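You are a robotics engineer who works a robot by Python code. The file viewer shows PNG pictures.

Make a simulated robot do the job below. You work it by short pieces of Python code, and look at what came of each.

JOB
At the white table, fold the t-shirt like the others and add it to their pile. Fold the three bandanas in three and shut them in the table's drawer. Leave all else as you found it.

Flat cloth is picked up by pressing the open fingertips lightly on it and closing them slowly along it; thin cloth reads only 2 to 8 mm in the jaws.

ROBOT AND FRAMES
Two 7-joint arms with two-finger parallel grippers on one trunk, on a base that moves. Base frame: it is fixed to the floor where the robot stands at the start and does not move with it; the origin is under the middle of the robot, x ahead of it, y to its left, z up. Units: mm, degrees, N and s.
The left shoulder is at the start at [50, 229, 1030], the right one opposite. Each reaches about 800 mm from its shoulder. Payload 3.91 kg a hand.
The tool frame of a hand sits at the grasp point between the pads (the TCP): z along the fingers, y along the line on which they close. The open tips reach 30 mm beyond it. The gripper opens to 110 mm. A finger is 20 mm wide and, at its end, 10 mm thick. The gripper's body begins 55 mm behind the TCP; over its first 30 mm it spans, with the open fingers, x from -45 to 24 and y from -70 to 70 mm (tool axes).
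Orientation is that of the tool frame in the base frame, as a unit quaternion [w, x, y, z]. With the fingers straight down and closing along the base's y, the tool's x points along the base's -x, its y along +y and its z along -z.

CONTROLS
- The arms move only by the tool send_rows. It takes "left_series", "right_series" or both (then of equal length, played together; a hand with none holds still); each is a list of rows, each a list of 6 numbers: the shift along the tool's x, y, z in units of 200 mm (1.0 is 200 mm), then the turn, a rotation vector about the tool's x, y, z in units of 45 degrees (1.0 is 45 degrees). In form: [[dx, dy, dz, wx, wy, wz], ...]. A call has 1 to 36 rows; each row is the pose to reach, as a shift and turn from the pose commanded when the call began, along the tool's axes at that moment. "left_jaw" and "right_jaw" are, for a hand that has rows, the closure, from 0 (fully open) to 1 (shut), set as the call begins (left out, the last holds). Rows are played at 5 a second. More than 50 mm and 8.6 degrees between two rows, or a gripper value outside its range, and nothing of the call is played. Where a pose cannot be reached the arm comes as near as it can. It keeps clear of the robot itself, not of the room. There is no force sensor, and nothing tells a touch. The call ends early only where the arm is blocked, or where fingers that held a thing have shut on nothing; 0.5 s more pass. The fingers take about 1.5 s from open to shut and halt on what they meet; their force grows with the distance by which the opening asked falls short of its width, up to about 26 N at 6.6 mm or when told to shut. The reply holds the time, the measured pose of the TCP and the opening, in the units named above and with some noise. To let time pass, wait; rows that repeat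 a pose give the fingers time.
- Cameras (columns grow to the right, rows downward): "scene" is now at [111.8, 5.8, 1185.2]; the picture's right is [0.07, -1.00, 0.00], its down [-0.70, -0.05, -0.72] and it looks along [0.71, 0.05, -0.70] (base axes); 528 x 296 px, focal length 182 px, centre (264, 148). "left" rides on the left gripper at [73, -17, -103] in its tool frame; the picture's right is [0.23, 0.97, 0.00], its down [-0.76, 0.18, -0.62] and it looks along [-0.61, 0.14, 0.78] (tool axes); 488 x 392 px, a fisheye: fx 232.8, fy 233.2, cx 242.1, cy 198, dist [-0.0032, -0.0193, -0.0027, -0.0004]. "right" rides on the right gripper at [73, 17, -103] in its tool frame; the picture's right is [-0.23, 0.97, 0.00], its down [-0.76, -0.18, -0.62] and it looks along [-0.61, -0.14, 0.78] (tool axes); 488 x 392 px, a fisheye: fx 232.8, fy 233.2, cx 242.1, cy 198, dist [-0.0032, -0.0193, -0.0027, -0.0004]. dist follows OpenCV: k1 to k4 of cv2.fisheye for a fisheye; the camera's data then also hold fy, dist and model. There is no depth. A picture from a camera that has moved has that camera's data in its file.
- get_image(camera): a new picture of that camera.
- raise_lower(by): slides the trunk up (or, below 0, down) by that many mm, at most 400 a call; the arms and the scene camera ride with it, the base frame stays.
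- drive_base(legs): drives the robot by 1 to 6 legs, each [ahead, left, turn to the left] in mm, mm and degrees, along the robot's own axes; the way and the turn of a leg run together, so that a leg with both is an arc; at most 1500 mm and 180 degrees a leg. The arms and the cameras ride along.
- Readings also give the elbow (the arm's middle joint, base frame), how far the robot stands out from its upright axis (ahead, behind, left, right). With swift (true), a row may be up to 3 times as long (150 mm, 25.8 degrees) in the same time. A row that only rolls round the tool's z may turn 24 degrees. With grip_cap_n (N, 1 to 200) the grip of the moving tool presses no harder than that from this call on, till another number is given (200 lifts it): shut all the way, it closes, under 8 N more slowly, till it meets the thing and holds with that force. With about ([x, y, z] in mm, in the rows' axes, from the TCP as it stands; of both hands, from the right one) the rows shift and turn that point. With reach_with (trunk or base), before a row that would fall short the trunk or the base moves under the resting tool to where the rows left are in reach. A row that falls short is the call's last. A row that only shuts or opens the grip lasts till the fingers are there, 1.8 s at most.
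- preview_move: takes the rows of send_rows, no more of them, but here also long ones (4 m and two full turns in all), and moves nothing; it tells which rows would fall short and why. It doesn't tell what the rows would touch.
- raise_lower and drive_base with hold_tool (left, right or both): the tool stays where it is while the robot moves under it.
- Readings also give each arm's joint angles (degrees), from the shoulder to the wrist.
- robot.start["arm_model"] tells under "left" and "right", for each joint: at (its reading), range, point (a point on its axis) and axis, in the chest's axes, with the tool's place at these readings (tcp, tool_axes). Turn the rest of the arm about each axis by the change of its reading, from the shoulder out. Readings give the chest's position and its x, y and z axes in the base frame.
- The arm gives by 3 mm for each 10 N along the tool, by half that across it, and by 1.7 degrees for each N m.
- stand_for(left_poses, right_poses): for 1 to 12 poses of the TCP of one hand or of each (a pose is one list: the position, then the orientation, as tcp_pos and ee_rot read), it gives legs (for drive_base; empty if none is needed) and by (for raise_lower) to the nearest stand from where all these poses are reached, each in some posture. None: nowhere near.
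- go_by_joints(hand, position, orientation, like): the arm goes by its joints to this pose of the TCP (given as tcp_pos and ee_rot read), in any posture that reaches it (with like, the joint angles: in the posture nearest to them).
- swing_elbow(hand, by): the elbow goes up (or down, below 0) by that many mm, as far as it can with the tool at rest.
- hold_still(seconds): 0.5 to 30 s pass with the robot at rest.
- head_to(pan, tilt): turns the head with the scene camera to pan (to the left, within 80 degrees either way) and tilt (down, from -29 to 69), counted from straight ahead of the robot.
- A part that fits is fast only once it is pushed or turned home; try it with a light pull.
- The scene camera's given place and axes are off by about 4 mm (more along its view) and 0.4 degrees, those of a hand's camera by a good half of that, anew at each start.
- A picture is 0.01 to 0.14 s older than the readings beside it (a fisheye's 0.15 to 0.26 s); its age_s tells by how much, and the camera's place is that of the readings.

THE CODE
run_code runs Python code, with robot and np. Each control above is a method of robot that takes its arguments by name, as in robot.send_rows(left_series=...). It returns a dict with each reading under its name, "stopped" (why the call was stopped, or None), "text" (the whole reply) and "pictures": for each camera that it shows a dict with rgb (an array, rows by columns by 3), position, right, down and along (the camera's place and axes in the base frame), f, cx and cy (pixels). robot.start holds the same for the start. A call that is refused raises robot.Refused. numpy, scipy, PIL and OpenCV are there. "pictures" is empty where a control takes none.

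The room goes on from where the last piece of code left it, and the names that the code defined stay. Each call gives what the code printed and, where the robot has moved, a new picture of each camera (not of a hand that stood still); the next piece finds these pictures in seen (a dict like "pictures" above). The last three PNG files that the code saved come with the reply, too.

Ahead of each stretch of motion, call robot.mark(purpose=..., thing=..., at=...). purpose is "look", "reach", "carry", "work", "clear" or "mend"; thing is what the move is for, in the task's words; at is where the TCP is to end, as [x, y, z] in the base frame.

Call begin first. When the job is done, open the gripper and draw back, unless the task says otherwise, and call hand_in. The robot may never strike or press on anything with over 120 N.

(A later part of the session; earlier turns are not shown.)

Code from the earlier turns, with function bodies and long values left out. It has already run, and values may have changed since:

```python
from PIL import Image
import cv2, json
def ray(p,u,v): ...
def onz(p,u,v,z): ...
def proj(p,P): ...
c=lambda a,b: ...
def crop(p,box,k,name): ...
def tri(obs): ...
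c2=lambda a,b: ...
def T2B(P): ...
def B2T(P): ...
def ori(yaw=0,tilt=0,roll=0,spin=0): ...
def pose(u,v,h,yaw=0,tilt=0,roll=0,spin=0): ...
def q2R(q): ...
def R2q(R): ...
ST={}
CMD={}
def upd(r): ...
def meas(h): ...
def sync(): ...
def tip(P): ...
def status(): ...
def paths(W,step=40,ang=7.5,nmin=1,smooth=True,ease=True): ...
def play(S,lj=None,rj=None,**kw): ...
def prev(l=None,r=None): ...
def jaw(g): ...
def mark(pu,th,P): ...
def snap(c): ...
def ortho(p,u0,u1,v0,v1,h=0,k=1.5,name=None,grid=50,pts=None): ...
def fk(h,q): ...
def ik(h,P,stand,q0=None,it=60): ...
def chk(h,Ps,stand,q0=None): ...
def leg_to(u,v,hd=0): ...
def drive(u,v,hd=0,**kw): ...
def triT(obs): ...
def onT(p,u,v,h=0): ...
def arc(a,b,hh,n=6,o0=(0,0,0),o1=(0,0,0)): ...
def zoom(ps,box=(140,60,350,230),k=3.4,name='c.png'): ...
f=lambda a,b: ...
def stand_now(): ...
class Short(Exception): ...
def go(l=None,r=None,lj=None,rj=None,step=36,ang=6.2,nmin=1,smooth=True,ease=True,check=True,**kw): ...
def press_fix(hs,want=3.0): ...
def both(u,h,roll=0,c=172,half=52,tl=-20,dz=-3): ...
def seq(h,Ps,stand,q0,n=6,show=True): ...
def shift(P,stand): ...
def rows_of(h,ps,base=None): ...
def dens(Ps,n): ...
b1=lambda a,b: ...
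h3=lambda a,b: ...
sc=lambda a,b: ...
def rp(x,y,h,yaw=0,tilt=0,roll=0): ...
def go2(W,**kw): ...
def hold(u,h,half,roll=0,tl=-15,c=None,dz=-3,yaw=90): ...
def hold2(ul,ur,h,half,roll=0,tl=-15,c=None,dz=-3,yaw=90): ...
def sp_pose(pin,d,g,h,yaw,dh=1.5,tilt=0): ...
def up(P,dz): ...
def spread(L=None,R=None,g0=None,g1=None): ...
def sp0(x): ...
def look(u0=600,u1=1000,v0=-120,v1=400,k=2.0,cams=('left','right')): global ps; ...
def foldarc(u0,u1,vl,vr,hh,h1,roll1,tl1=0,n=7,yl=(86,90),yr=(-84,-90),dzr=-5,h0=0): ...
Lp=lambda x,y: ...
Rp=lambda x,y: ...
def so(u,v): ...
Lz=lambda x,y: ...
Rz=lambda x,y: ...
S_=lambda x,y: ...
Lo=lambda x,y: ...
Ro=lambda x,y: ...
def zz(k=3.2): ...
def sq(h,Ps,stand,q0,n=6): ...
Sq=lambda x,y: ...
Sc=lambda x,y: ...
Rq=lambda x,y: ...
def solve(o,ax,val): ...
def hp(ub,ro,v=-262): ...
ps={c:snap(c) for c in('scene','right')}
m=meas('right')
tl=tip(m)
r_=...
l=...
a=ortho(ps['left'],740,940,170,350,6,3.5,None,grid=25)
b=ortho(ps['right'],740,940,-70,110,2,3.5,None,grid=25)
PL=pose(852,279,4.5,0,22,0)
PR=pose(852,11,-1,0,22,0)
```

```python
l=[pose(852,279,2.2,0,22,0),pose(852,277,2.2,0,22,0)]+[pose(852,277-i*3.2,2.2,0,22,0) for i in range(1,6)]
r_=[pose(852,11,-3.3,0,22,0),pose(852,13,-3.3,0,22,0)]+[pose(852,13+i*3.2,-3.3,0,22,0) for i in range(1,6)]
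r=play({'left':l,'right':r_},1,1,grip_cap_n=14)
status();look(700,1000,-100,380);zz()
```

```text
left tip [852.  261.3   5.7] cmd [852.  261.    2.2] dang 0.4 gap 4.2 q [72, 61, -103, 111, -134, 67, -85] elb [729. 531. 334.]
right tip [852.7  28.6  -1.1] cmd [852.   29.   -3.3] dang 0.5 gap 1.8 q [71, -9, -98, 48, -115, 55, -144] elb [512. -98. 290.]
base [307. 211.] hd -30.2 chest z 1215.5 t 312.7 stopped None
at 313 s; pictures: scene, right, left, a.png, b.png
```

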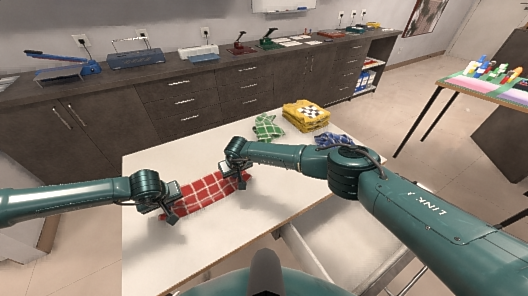

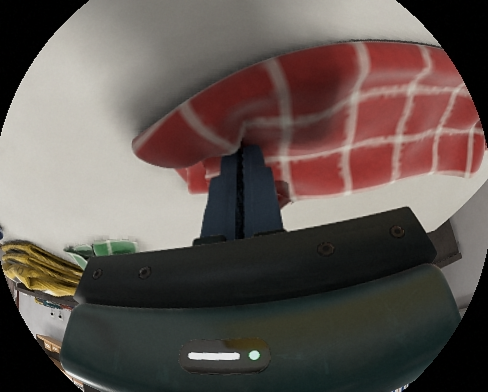

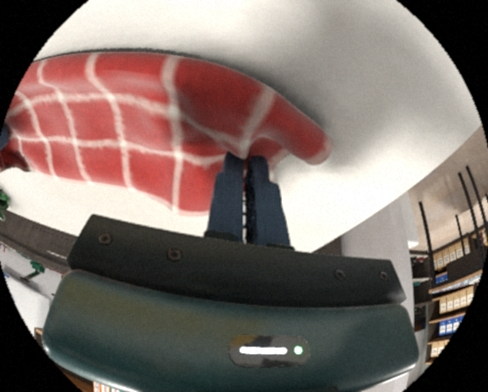

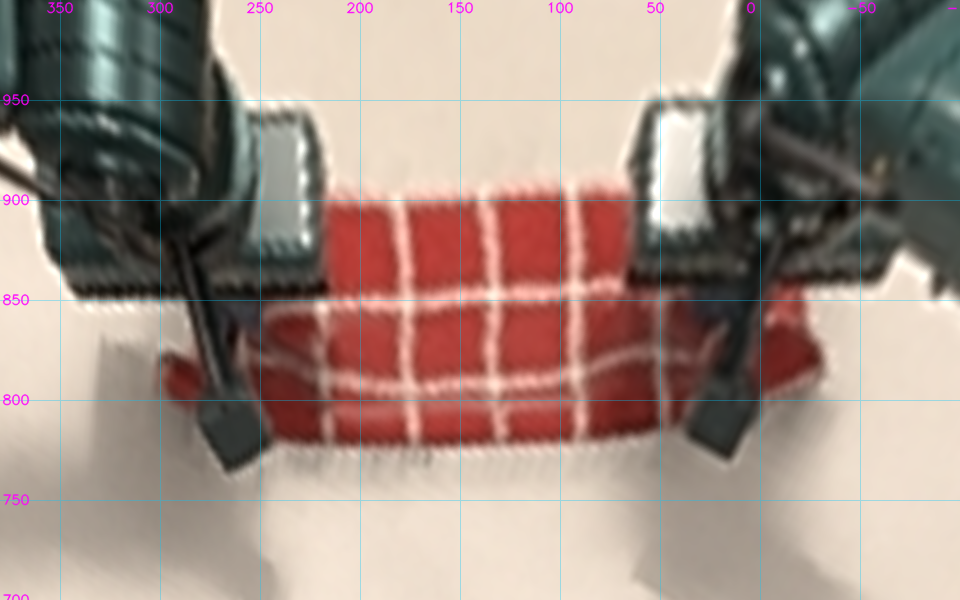

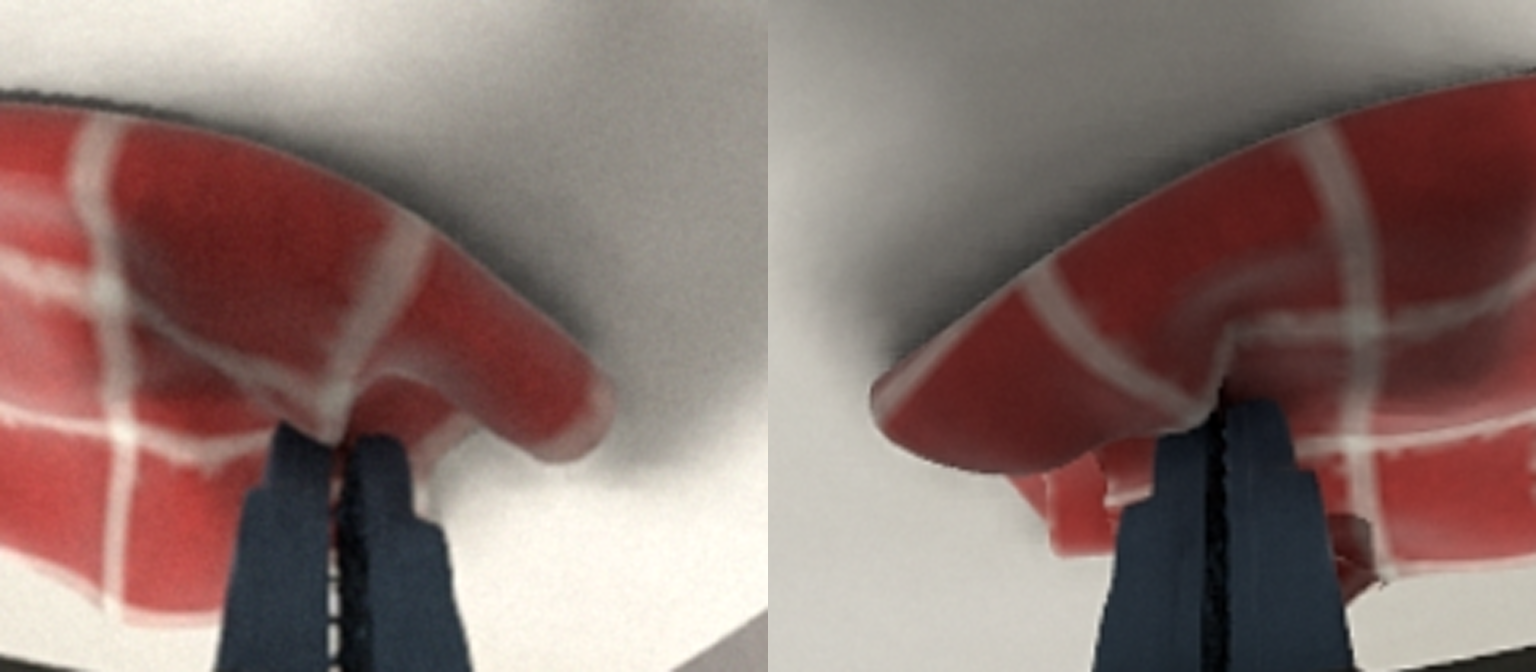

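```python
r_=[pose(852,26,-1,0,22,0.5),pose(852,14,-0.5,0,22,1.5),pose(852,4,0,0,22,2.5),pose(852,0,0,0,22,3)]
mark('mend','red bandana: right end',r_[-1])
r=play({'right':r_},None,jaw(52),grip_cap_n=200)
status();look(700,1000,-100,380);zz()
```

```text
left tip [851.9 261.3   5.9] cmd [852.  261.    2.2] dang 0.5 gap 4.4 q [71, 61, -103, 111, -135, 67, -84] elb [728. 532. 334.]
right tip [852.1   1.5   0.7] cmd [852.  -0.   0.] dang 0.1 gap 52.1 q [71, -4, -96, 50, -111, 54, -150] elb [ 504. -121.  289.]
base [307. 211.] hd -30.2 chest z 1215.5 t 314.4 stopped None
at 314 s; pictures: scene, right, a.png, b.png
```

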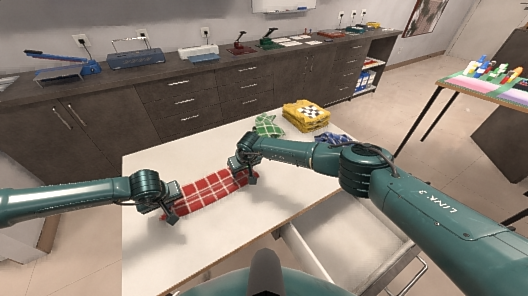

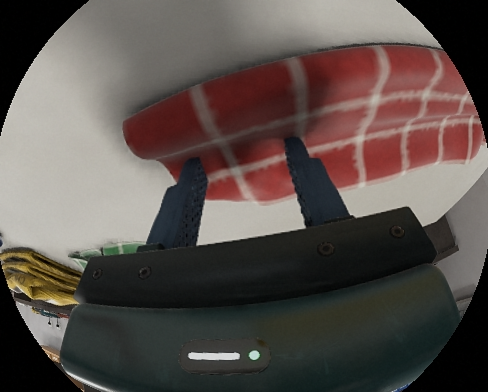

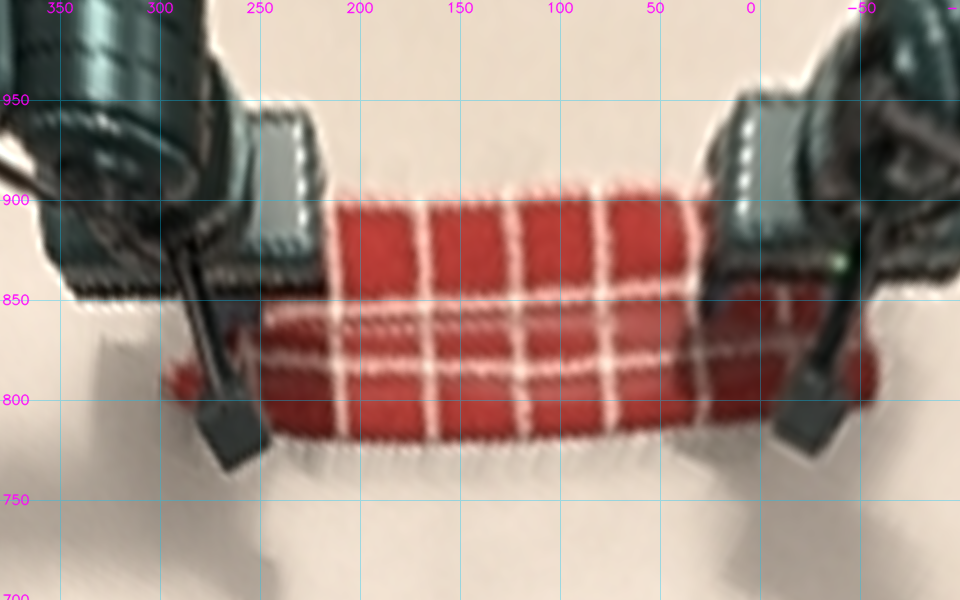

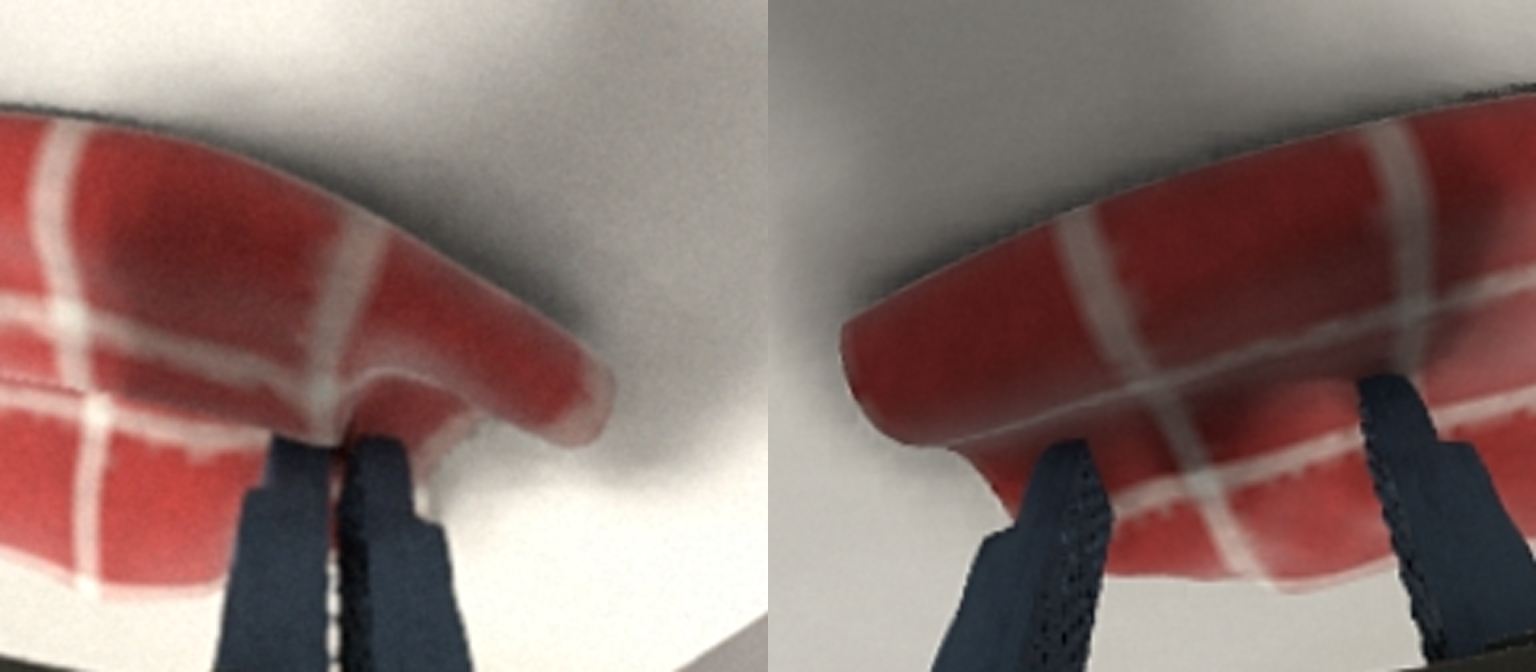

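```python
b=ortho(ps['right'],760,920,-90,70,0,5,'a.png',grid=25)
print(onT(*Rz(990,490),0),onT(*Rz(950,450),2))
```

```text
[847.3 -48.7   0. ] [830.2 -49.2   2. ]
at 314 s; pictures: a.png
```

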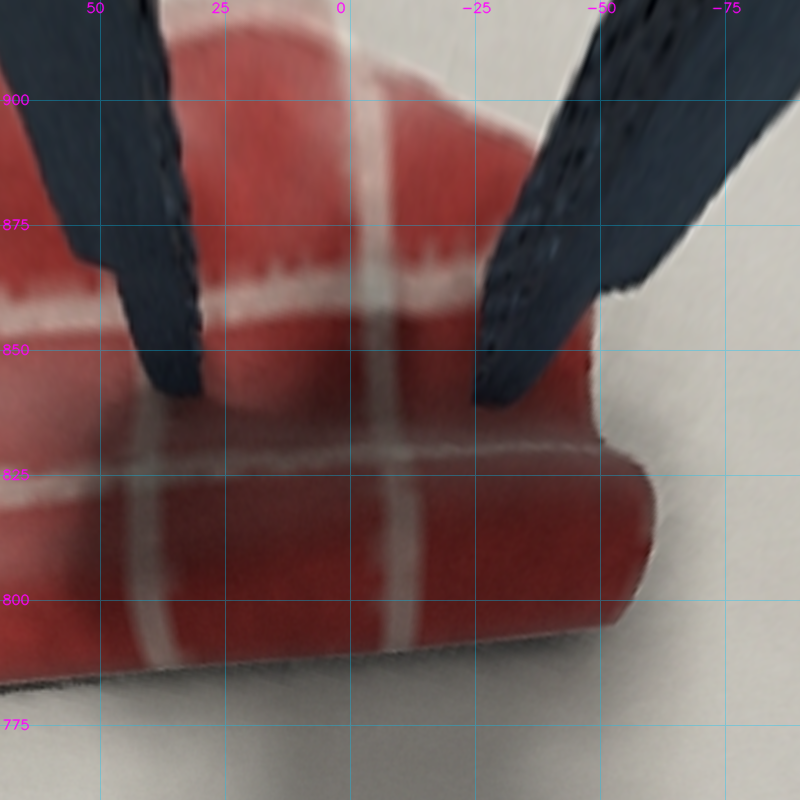

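```python
r_=[pose(850,-2,13,0,22,3),pose(850,-24,13,0,22,3),pose(852,-26,-5,0,22,2.8)]
r=go(r=r_,step=[12,20,9])
status()
r_=[pose(852,-26+v,-5.2,0,22,2.8-v/12) for v in(0,2,6,11,16,21,25,26)]
r=play({'right':r_},None,1,grip_cap_n=14)
status();look(700,1000,-100,380);zz()
```

```text
left tip [851.6 261.5   6.1] cmd [852.  261.    2.2] dang 0.5 gap 4.3 q [71, 61, -103, 111, -135, 67, -85] elb [728. 532. 334.]
right tip [851.8 -25.9  -1.8] cmd [852. -26.  -5.] dang 0.1 gap 52.3 q [71, -2, -96, 49, -109, 53, -154] elb [ 498. -133.  288.]
base [307. 211.] hd -30.2 chest z 1215.6 t 315.7 stopped None
left tip [852.1 259.6   6.1] cmd [852.  261.    2.2] dang 0.6 gap 4.2 q [71, 61, -103, 111, -135, 66, -84] elb [728. 532. 334.]
right tip [853.   -0.9  -1.3] cmd [852.   -0.   -5.2] dang 0.5 gap 4.2 q [71, -5, -98, 49, -112, 54, -148] elb [ 506. -117.  290.]
base [307. 211.] hd -30.2 chest z 1215.5 t 320.2 stopped None
at 320 s; pictures: scene, right, a.png, b.png
```

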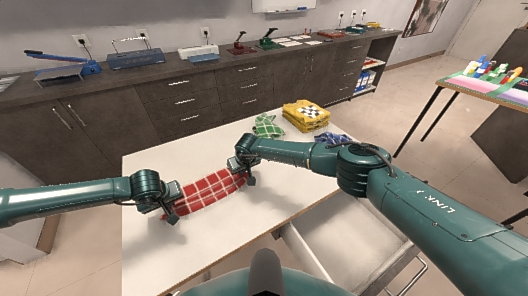

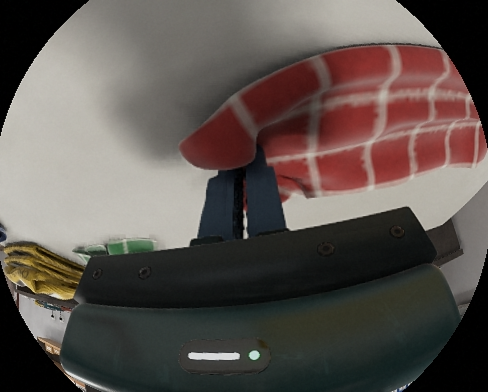

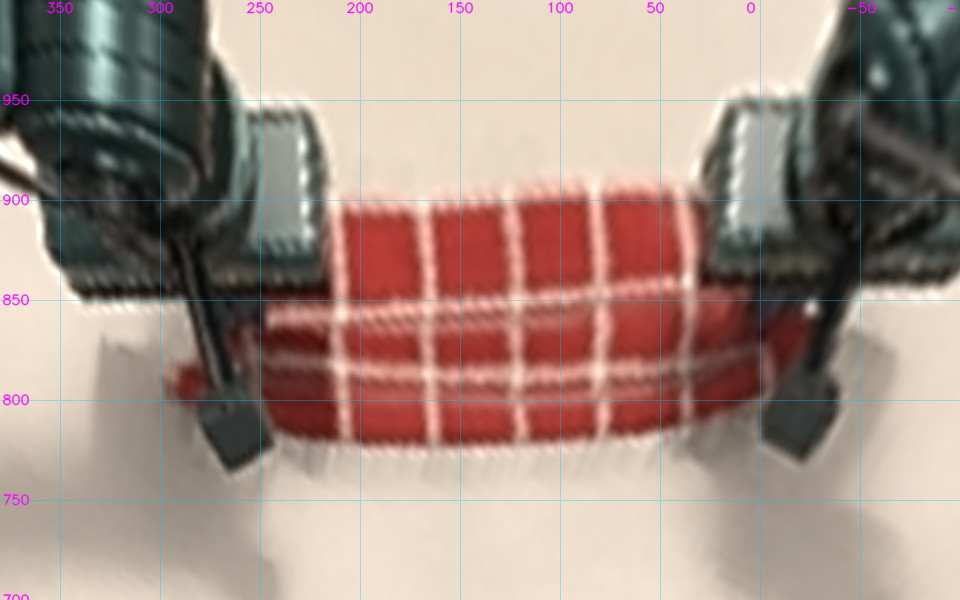

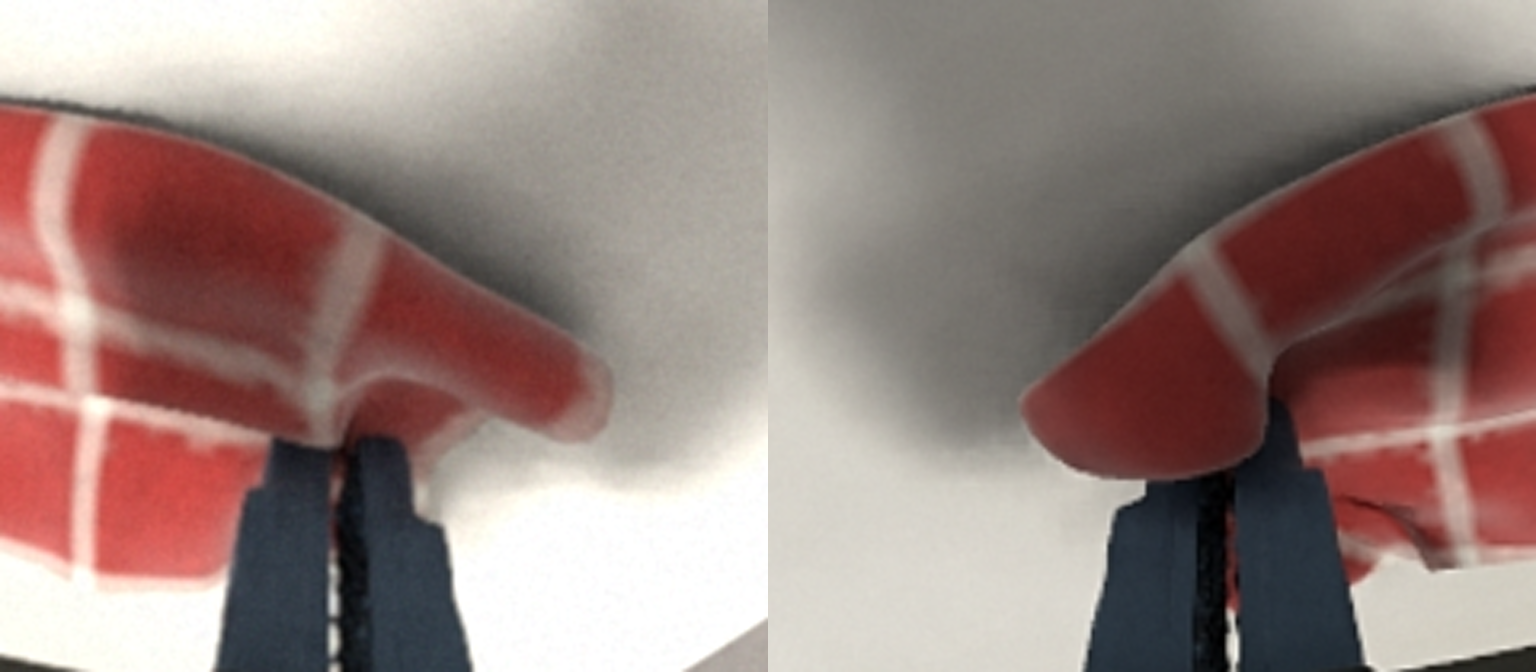

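```python
l=[pose(850,259,30,0,22,2),pose(820,255,110,0,22,6)]
r_=[pose(850,2,24,0,22,-2),pose(820,6,105,0,22,-6)]
mark('carry','red bandana',pose(640,-272,-200))
r=go(l=l,r=r_,lj=1,rj=1,grip_cap_n=22,step=[14,24])
status()
ps={c:snap(c) for c in('scene','left','right')}
Image.fromarray(np.hstack([cv2.resize(ps[c]['rgb'],None,fx=1.6,fy=1.6,interpolation=cv2.INTER_CUBIC) for c in('left','right')])).save('b.png')
crop(ps['scene'],(110,110,310,240),6,'c.png')
```

```text
left tip [819.8 254.9 110.7] cmd [820. 255. 110.] dang 0.1 gap 1.9 q [82, 62, -97, 124, -122, 89, -83] elb [736. 528. 366.]
right tip [820.2   6.8 104.5] cmd [820.   6. 105.] dang 0.4 gap 3.7 q [84, 1, -98, 72, -114, 70, -132] elb [ 505. -154.  356.]
base [307. 211.] hd -30.2 chest z 1215.2 t 321.9 stopped None
at 322 s; pictures: scene, right, left, b.png, c.png
```

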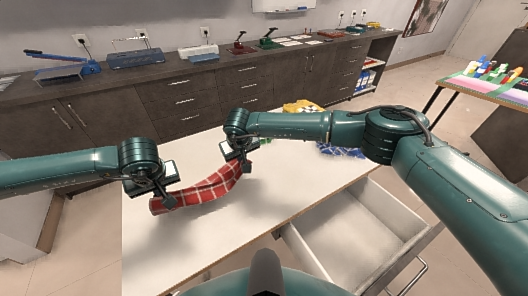

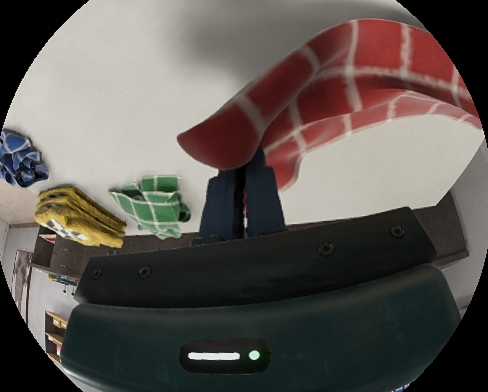

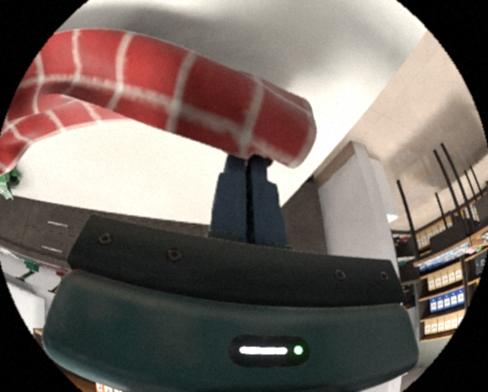

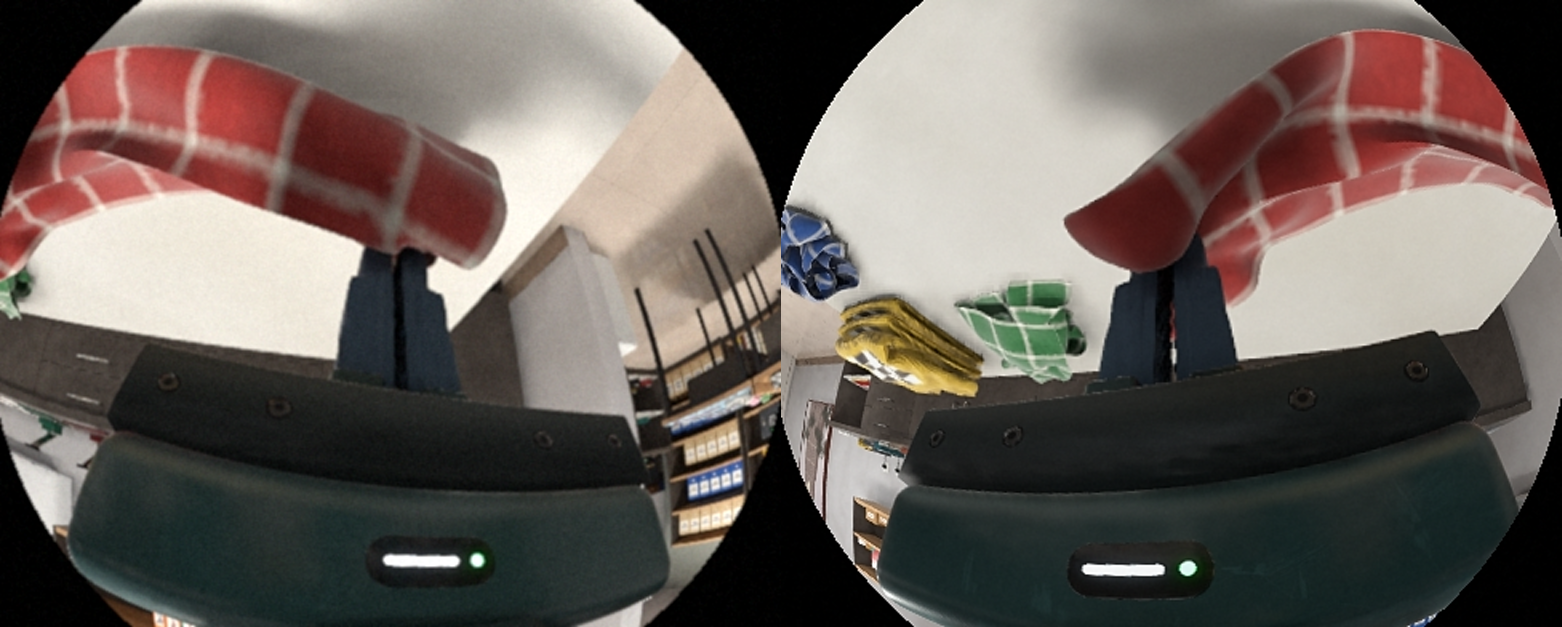

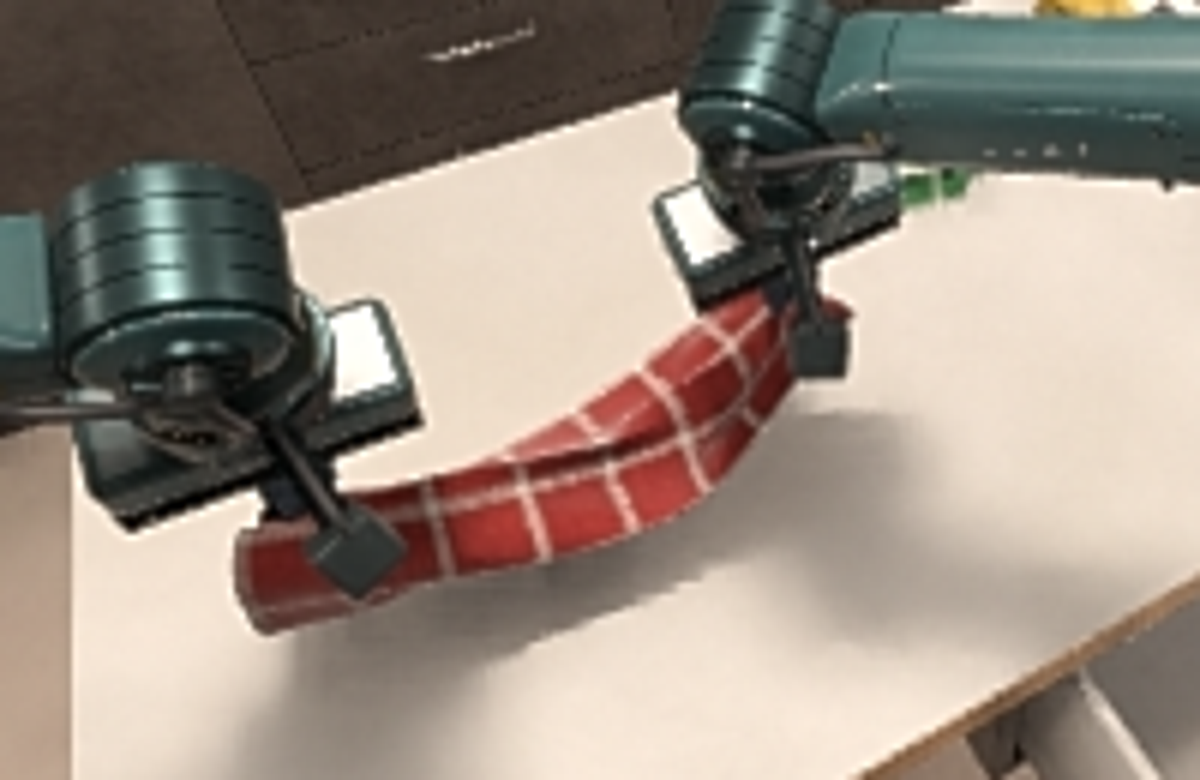

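```python
l=[pose(812,256,65,0,20,5),pose(790,259,30,0,16,3),pose(772,261,11,0,12,1)]
r_=[pose(812,5,60,0,20,-5),pose(790,2,25,0,16,-3),pose(772,0,5,0,12,-1)]
mark('mend','red bandana: lay it back',l[-1])
r=go(l=l,r=r_,step=14)
status();look(640,940,-100,380);zz()
```

```text
left tip [771.9 261.   12. ] cmd [772. 261.  11.] dang 0.3 gap 1.9 q [71, 63, -102, 121, -126, 72, -82] elb [725. 538. 336.]
right tip [772.2   0.3   4.6] cmd [772.  -0.   5.] dang 0.4 gap 3.7 q [74, 4, -100, 70, -111, 66, -138] elb [ 488. -162.  302.]
base [307. 211.] hd -30.2 chest z 1215.6 t 324.0 stopped None
at 324 s; pictures: scene, right, left, a.png, b.png
```

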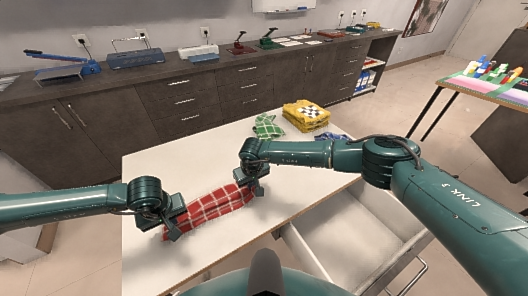

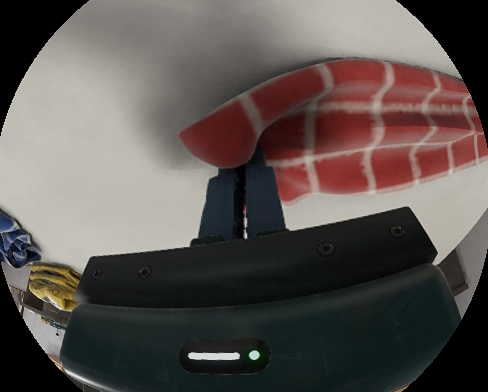

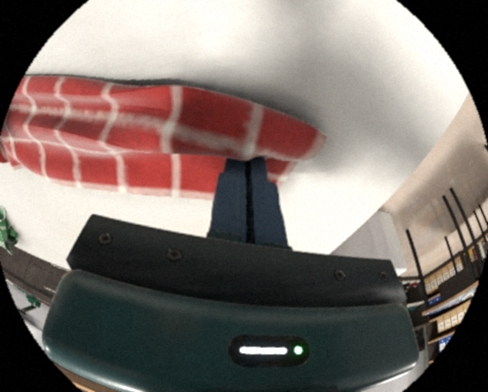

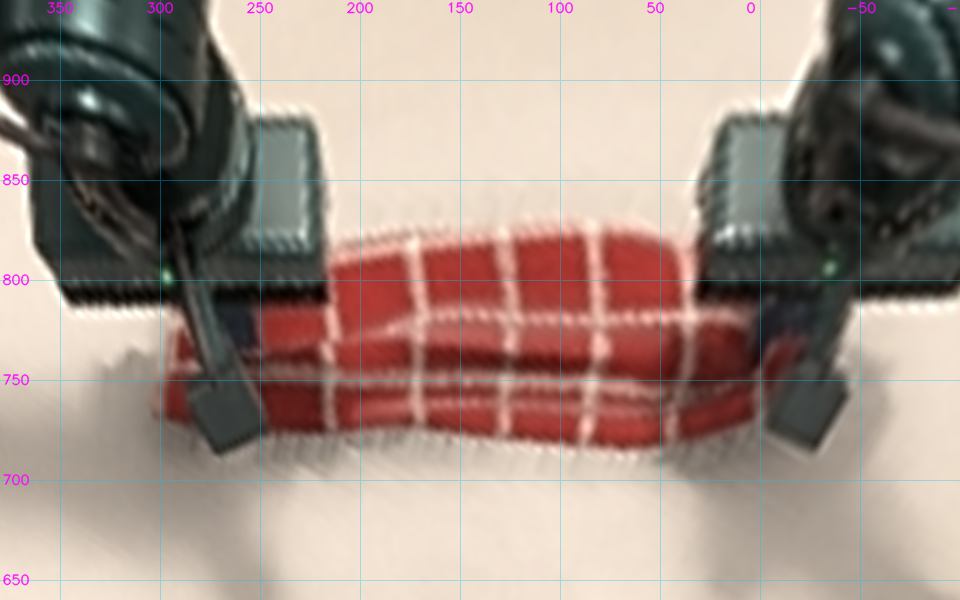

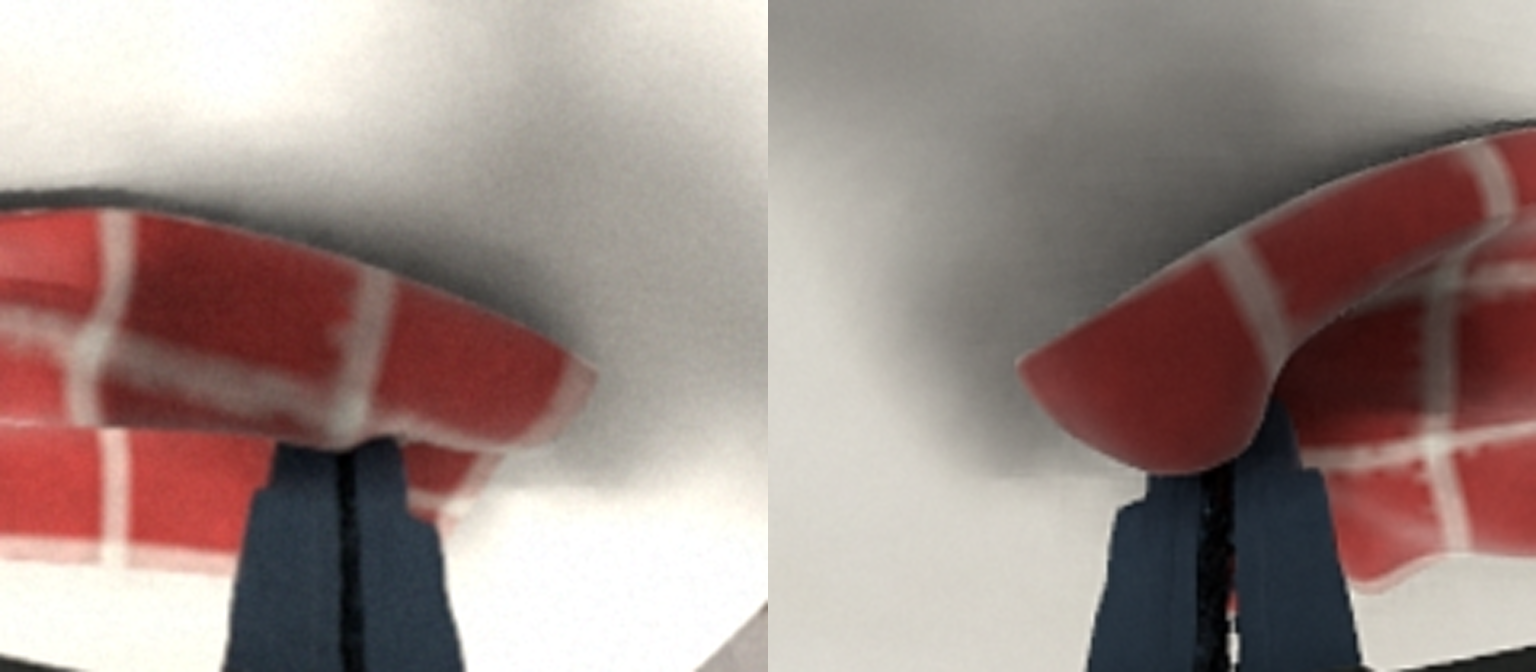

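```python
l=[pose(772,265,8,0,10,0),pose(772,274,7.5,0,8,0),pose(772,278,8,0,7,0),pose(772,278,22,0,6,0),pose(772,284,45,4,4,0),pose(772,290,60,10,2,0)]
r=play({'left':l},jaw(32),None,grip_cap_n=200)
status();look(640,940,-100,380);zz()
crop(ps['scene'],(130,150,290,260),8,'c.png')
```

```text
left tip [771.9 290.9  60.5] cmd [772. 290.  60.] dang 0.4 gap 31.9 q [76, 71, -96, 121, -107, 75, -87] elb [704. 574. 361.]
right tip [772.5   0.5   4.8] cmd [772.  -0.   5.] dang 0.4 gap 3.7 q [74, 3, -100, 70, -111, 66, -138] elb [ 490. -161.  303.]
base [307. 211.] hd -30.2 chest z 1215.5 t 325.7 stopped None
at 326 s; pictures: scene, left, a.png, b.png, c.png
```

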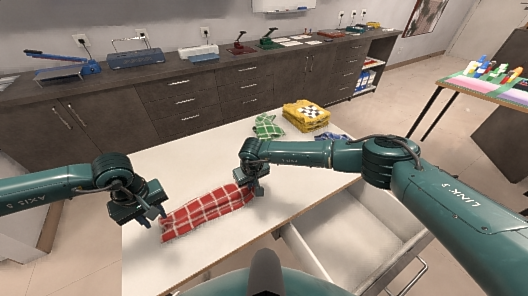

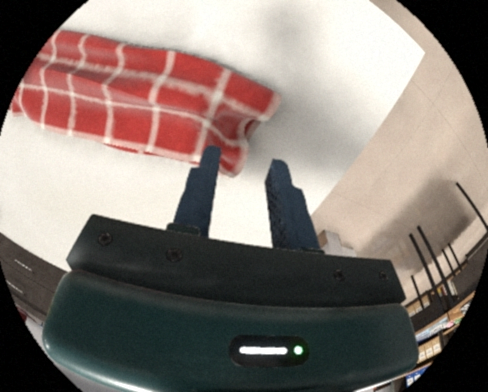

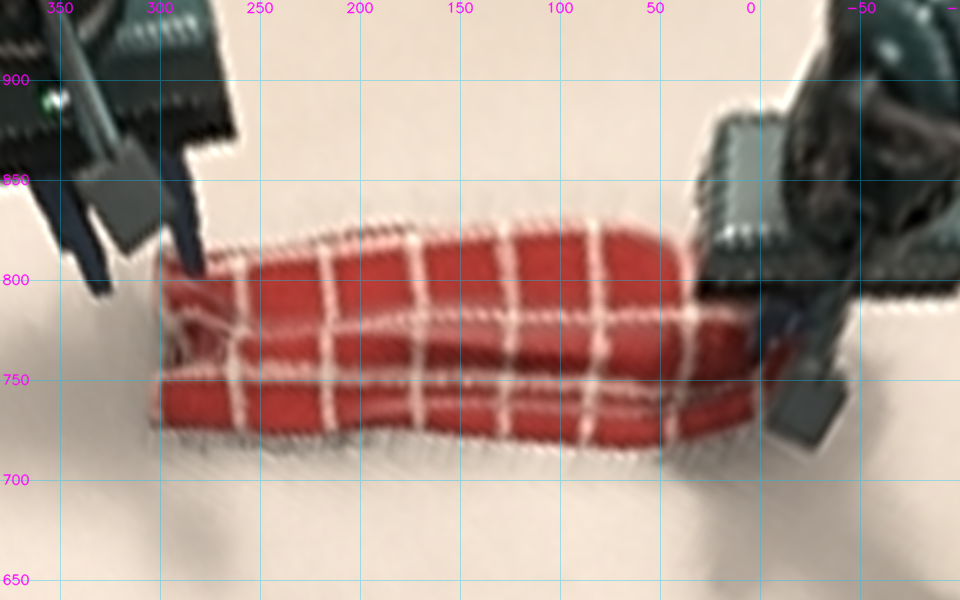

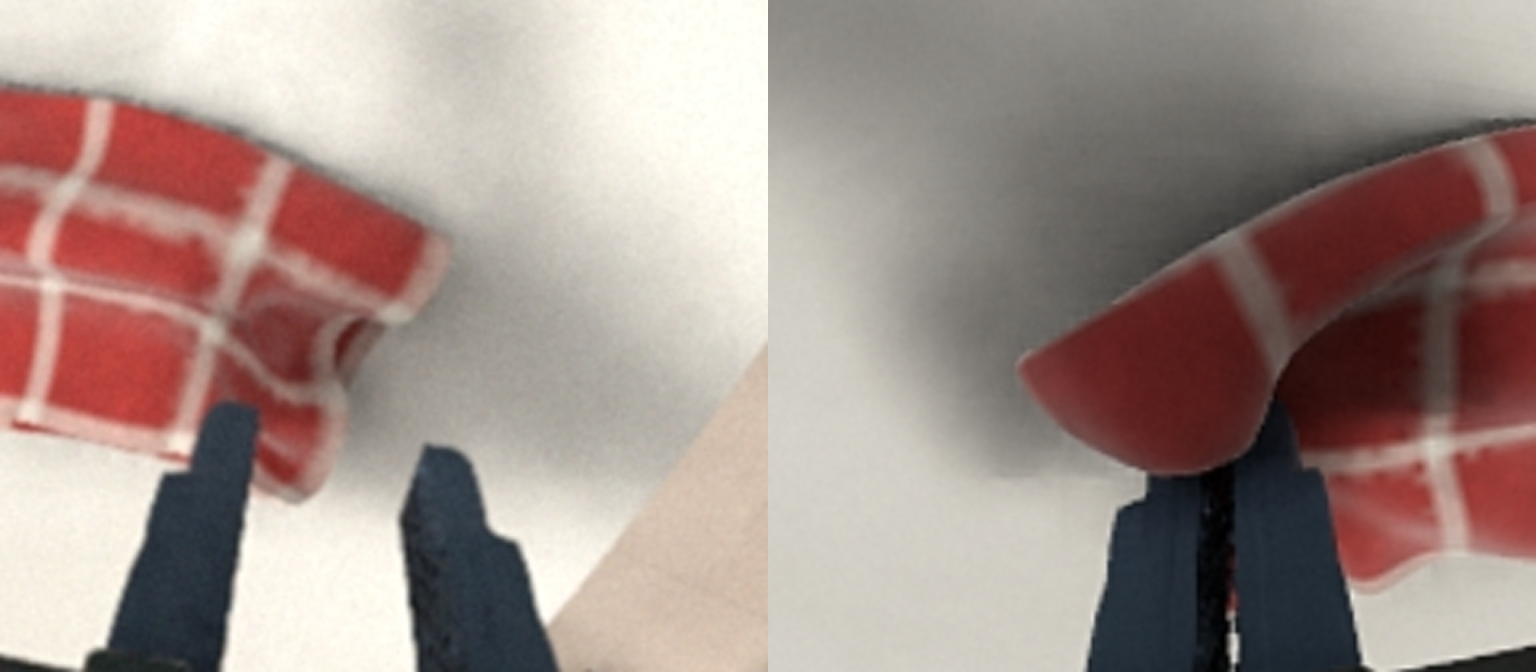

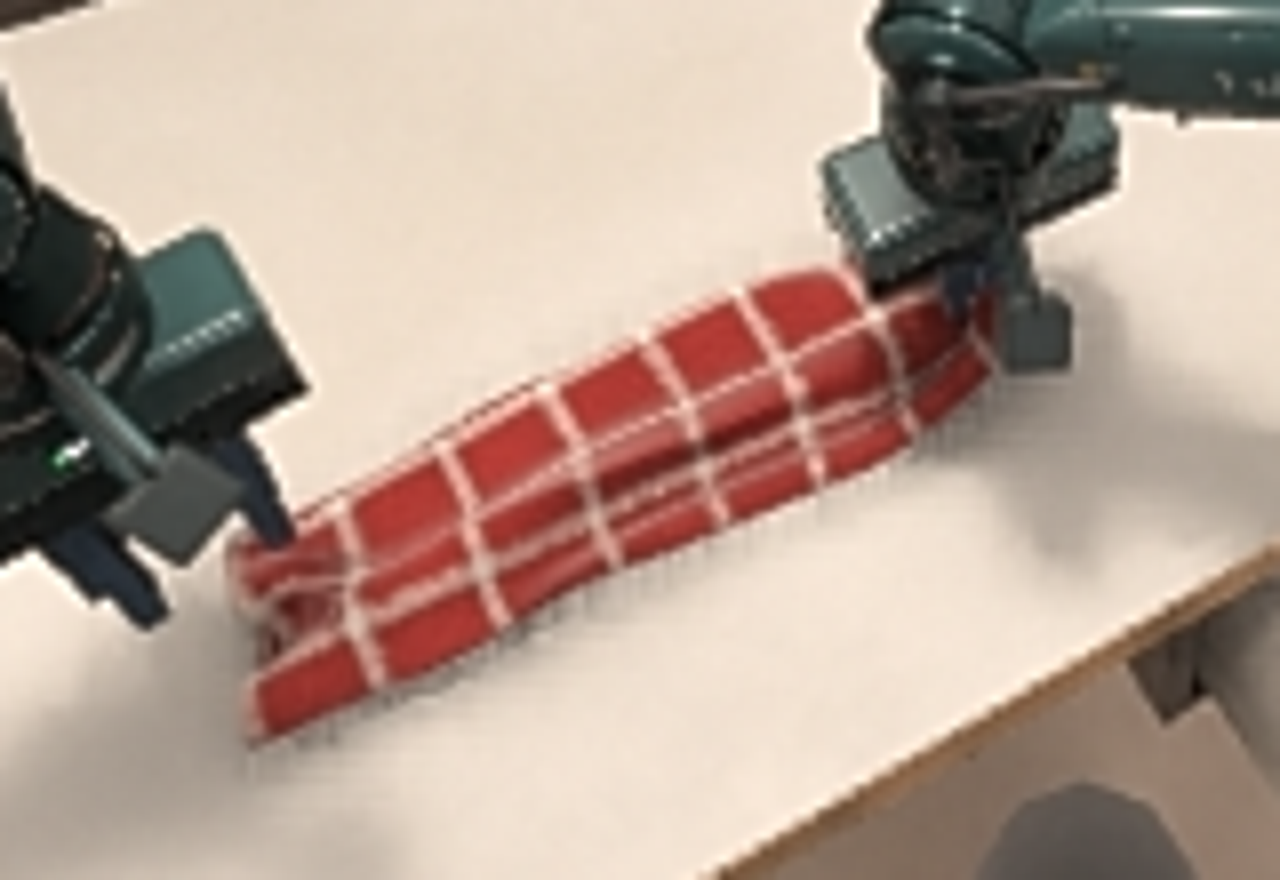

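```python
ortho(ps['left'],690,860,170,340,5,5,'a.png',grid=25)
for p_ in[(452,240),(385,322),(345,385),(310,500)]:print(onT(*Lz(*p_),3),onT(*Lz(*p_),15))
```

```text
[732.7 307.8   3. ] [730.5 304.8  15. ]
[760.9 302.1   3. ] [756.9 299.5  15. ]
[782.5 300.    3. ] [777.2 297.6  15. ]
[822.6 306.1   3. ] [814.7 303.2  15. ]
at 326 s; pictures: a.png
```

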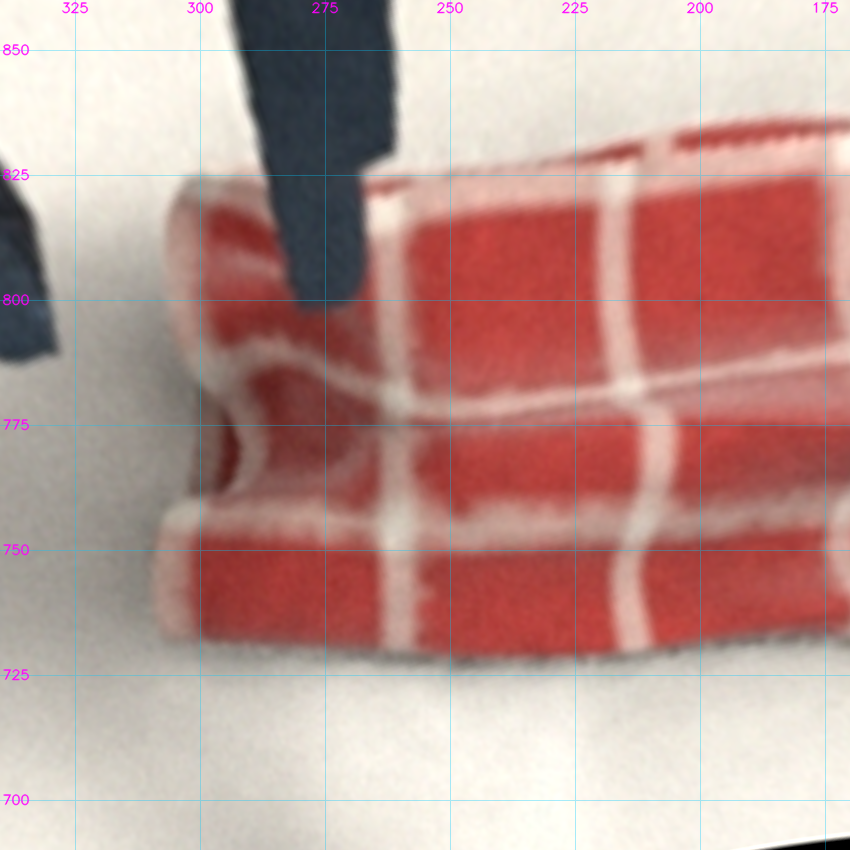

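```python
PL=pose(778,280,-1,0,9,-3)
mark('mend','red bandana: left end',PL)
r=go(l=[pose(776,281,24,0,9,-3),PL],lj=jaw(54),step=[18,9])
status()
l=[pose(778,280-v,-1.2,0,9,-3+v/12) for v in(0,2,6,11,16,21,25,26)]
r=play({'left':l},1,None,grip_cap_n=14)
status();look(640,940,-100,380);zz()
```

```text
left tip [777.9 280.2   2.1] cmd [778. 280.  -1.] dang 0.3 gap 53.9 q [71, 68, -104, 119, -123, 64, -89] elb [710. 563. 343.]
right tip [772.3   0.3   5.5] cmd [772.  -0.   5.] dang 0.4 gap 3.7 q [74, 3, -100, 70, -111, 66, -138] elb [ 490. -161.  303.]
base [307. 211.] hd -30.2 chest z 1215.5 t 327.0 stopped None
left tip [778.2 254.    2.1] cmd [778.  254.   -1.2] dang 0.3 gap 10.6 q [71, 62, -103, 117, -122, 68, -86] elb [727. 535. 335.]
right tip [771.8   1.1   5.4] cmd [772.  -0.   5.] dang 0.3 gap 3.7 q [74, 3, -100, 70, -111, 66, -138] elb [ 490. -160.  303.]
base [307. 211.] hd -30.2 chest z 1215.3 t 331.4 stopped None
at 331 s; pictures: scene, left, a.png, b.png
```

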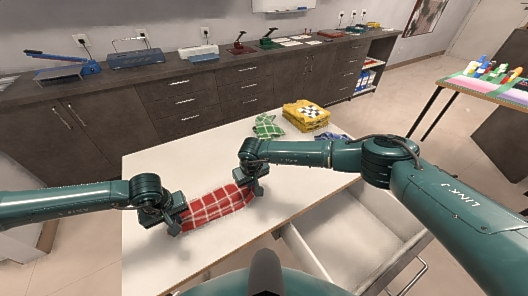

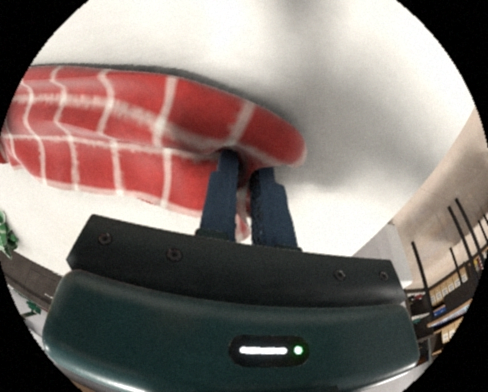

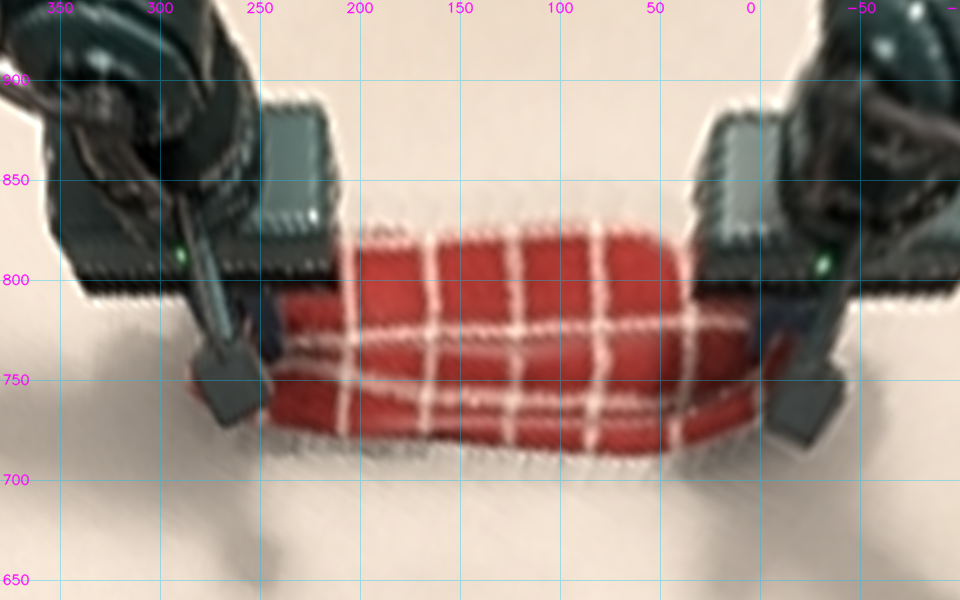

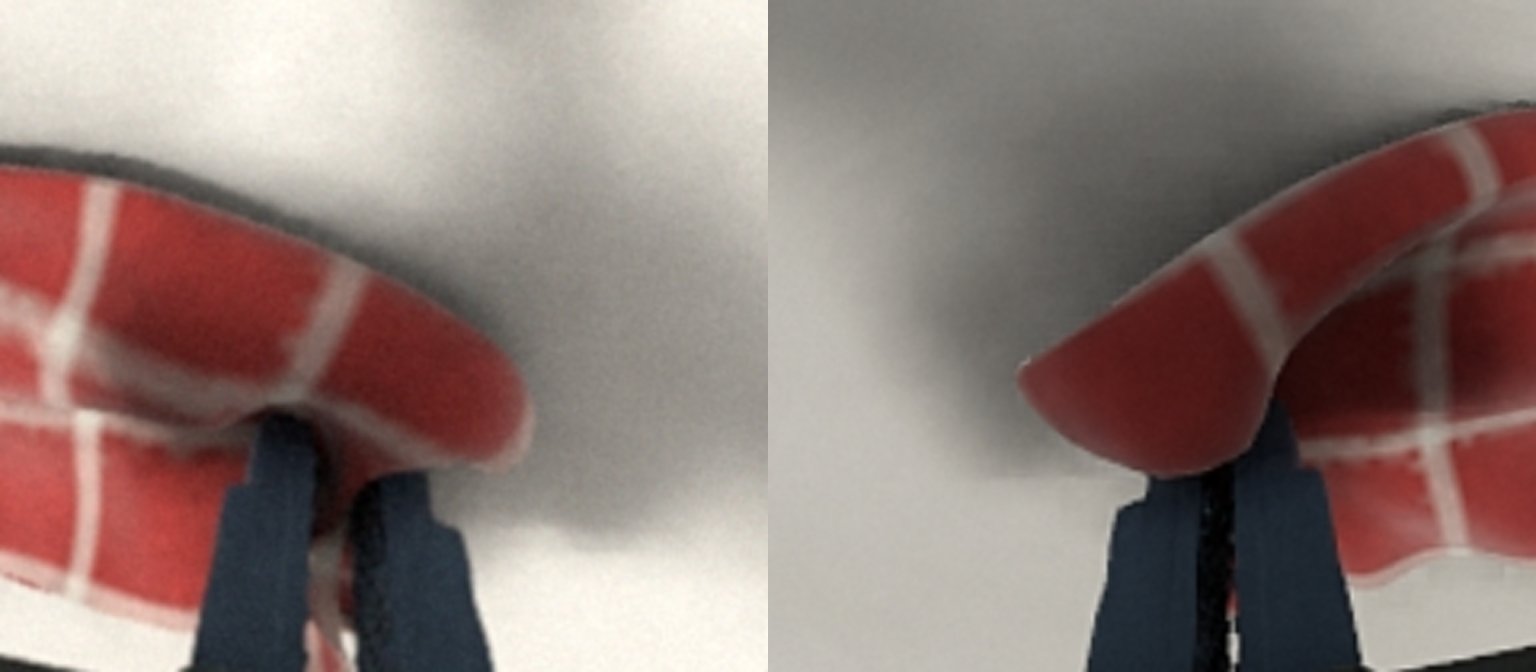

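```python
r=play({'left':[pose(778,254,1,0,9,0)]*2,'right':[CMD['right']]*2},1,1,grip_cap_n=26)
print(ST['left_finger_gap'],ST['right_finger_gap'])
l=[pose(776,254,30,0,10,2),pose(750,252,125,0,10,8)]
r_=[pose(773,0,25,0,11,-2),pose(750,2,120,0,10,-8)]
mark('carry','red bandana',pose(530,-272,-200))
r=go(l=l,r=r_,lj=1,rj=1,step=[14,24])
status()
def hl(box=(110,110,310,240),k=6):
    global ps
    ps={c:snap(c) for c in('scene','left','right')}
    Image.fromarray(np.hstack([cv2.resize(ps[c]['rgb'],None,fx=1.6,fy=1.6,interpolation=cv2.INTER_CUBIC) for c in('left','right')])).save('b.png')
    crop(ps['scene'],box,k,'c.png')
hl()
```

```text
4.3 3.7
left tip [749.3 252.6 125.5] cmd [750. 252. 125.] dang 0.1 gap 4.1 q [86, 60, -96, 128, -106, 93, -80] elb [741. 519. 377.]
right tip [750.5   3.  119.8] cmd [750.   2. 120.] dang 0.2 gap 3.7 q [87, 4, -96, 82, -105, 83, -130] elb [ 497. -172.  371.]
base [307. 211.] hd -30.2 chest z 1215.3 t 334.1 stopped None
at 334 s; pictures: scene, right, left, b.png, c.png
```

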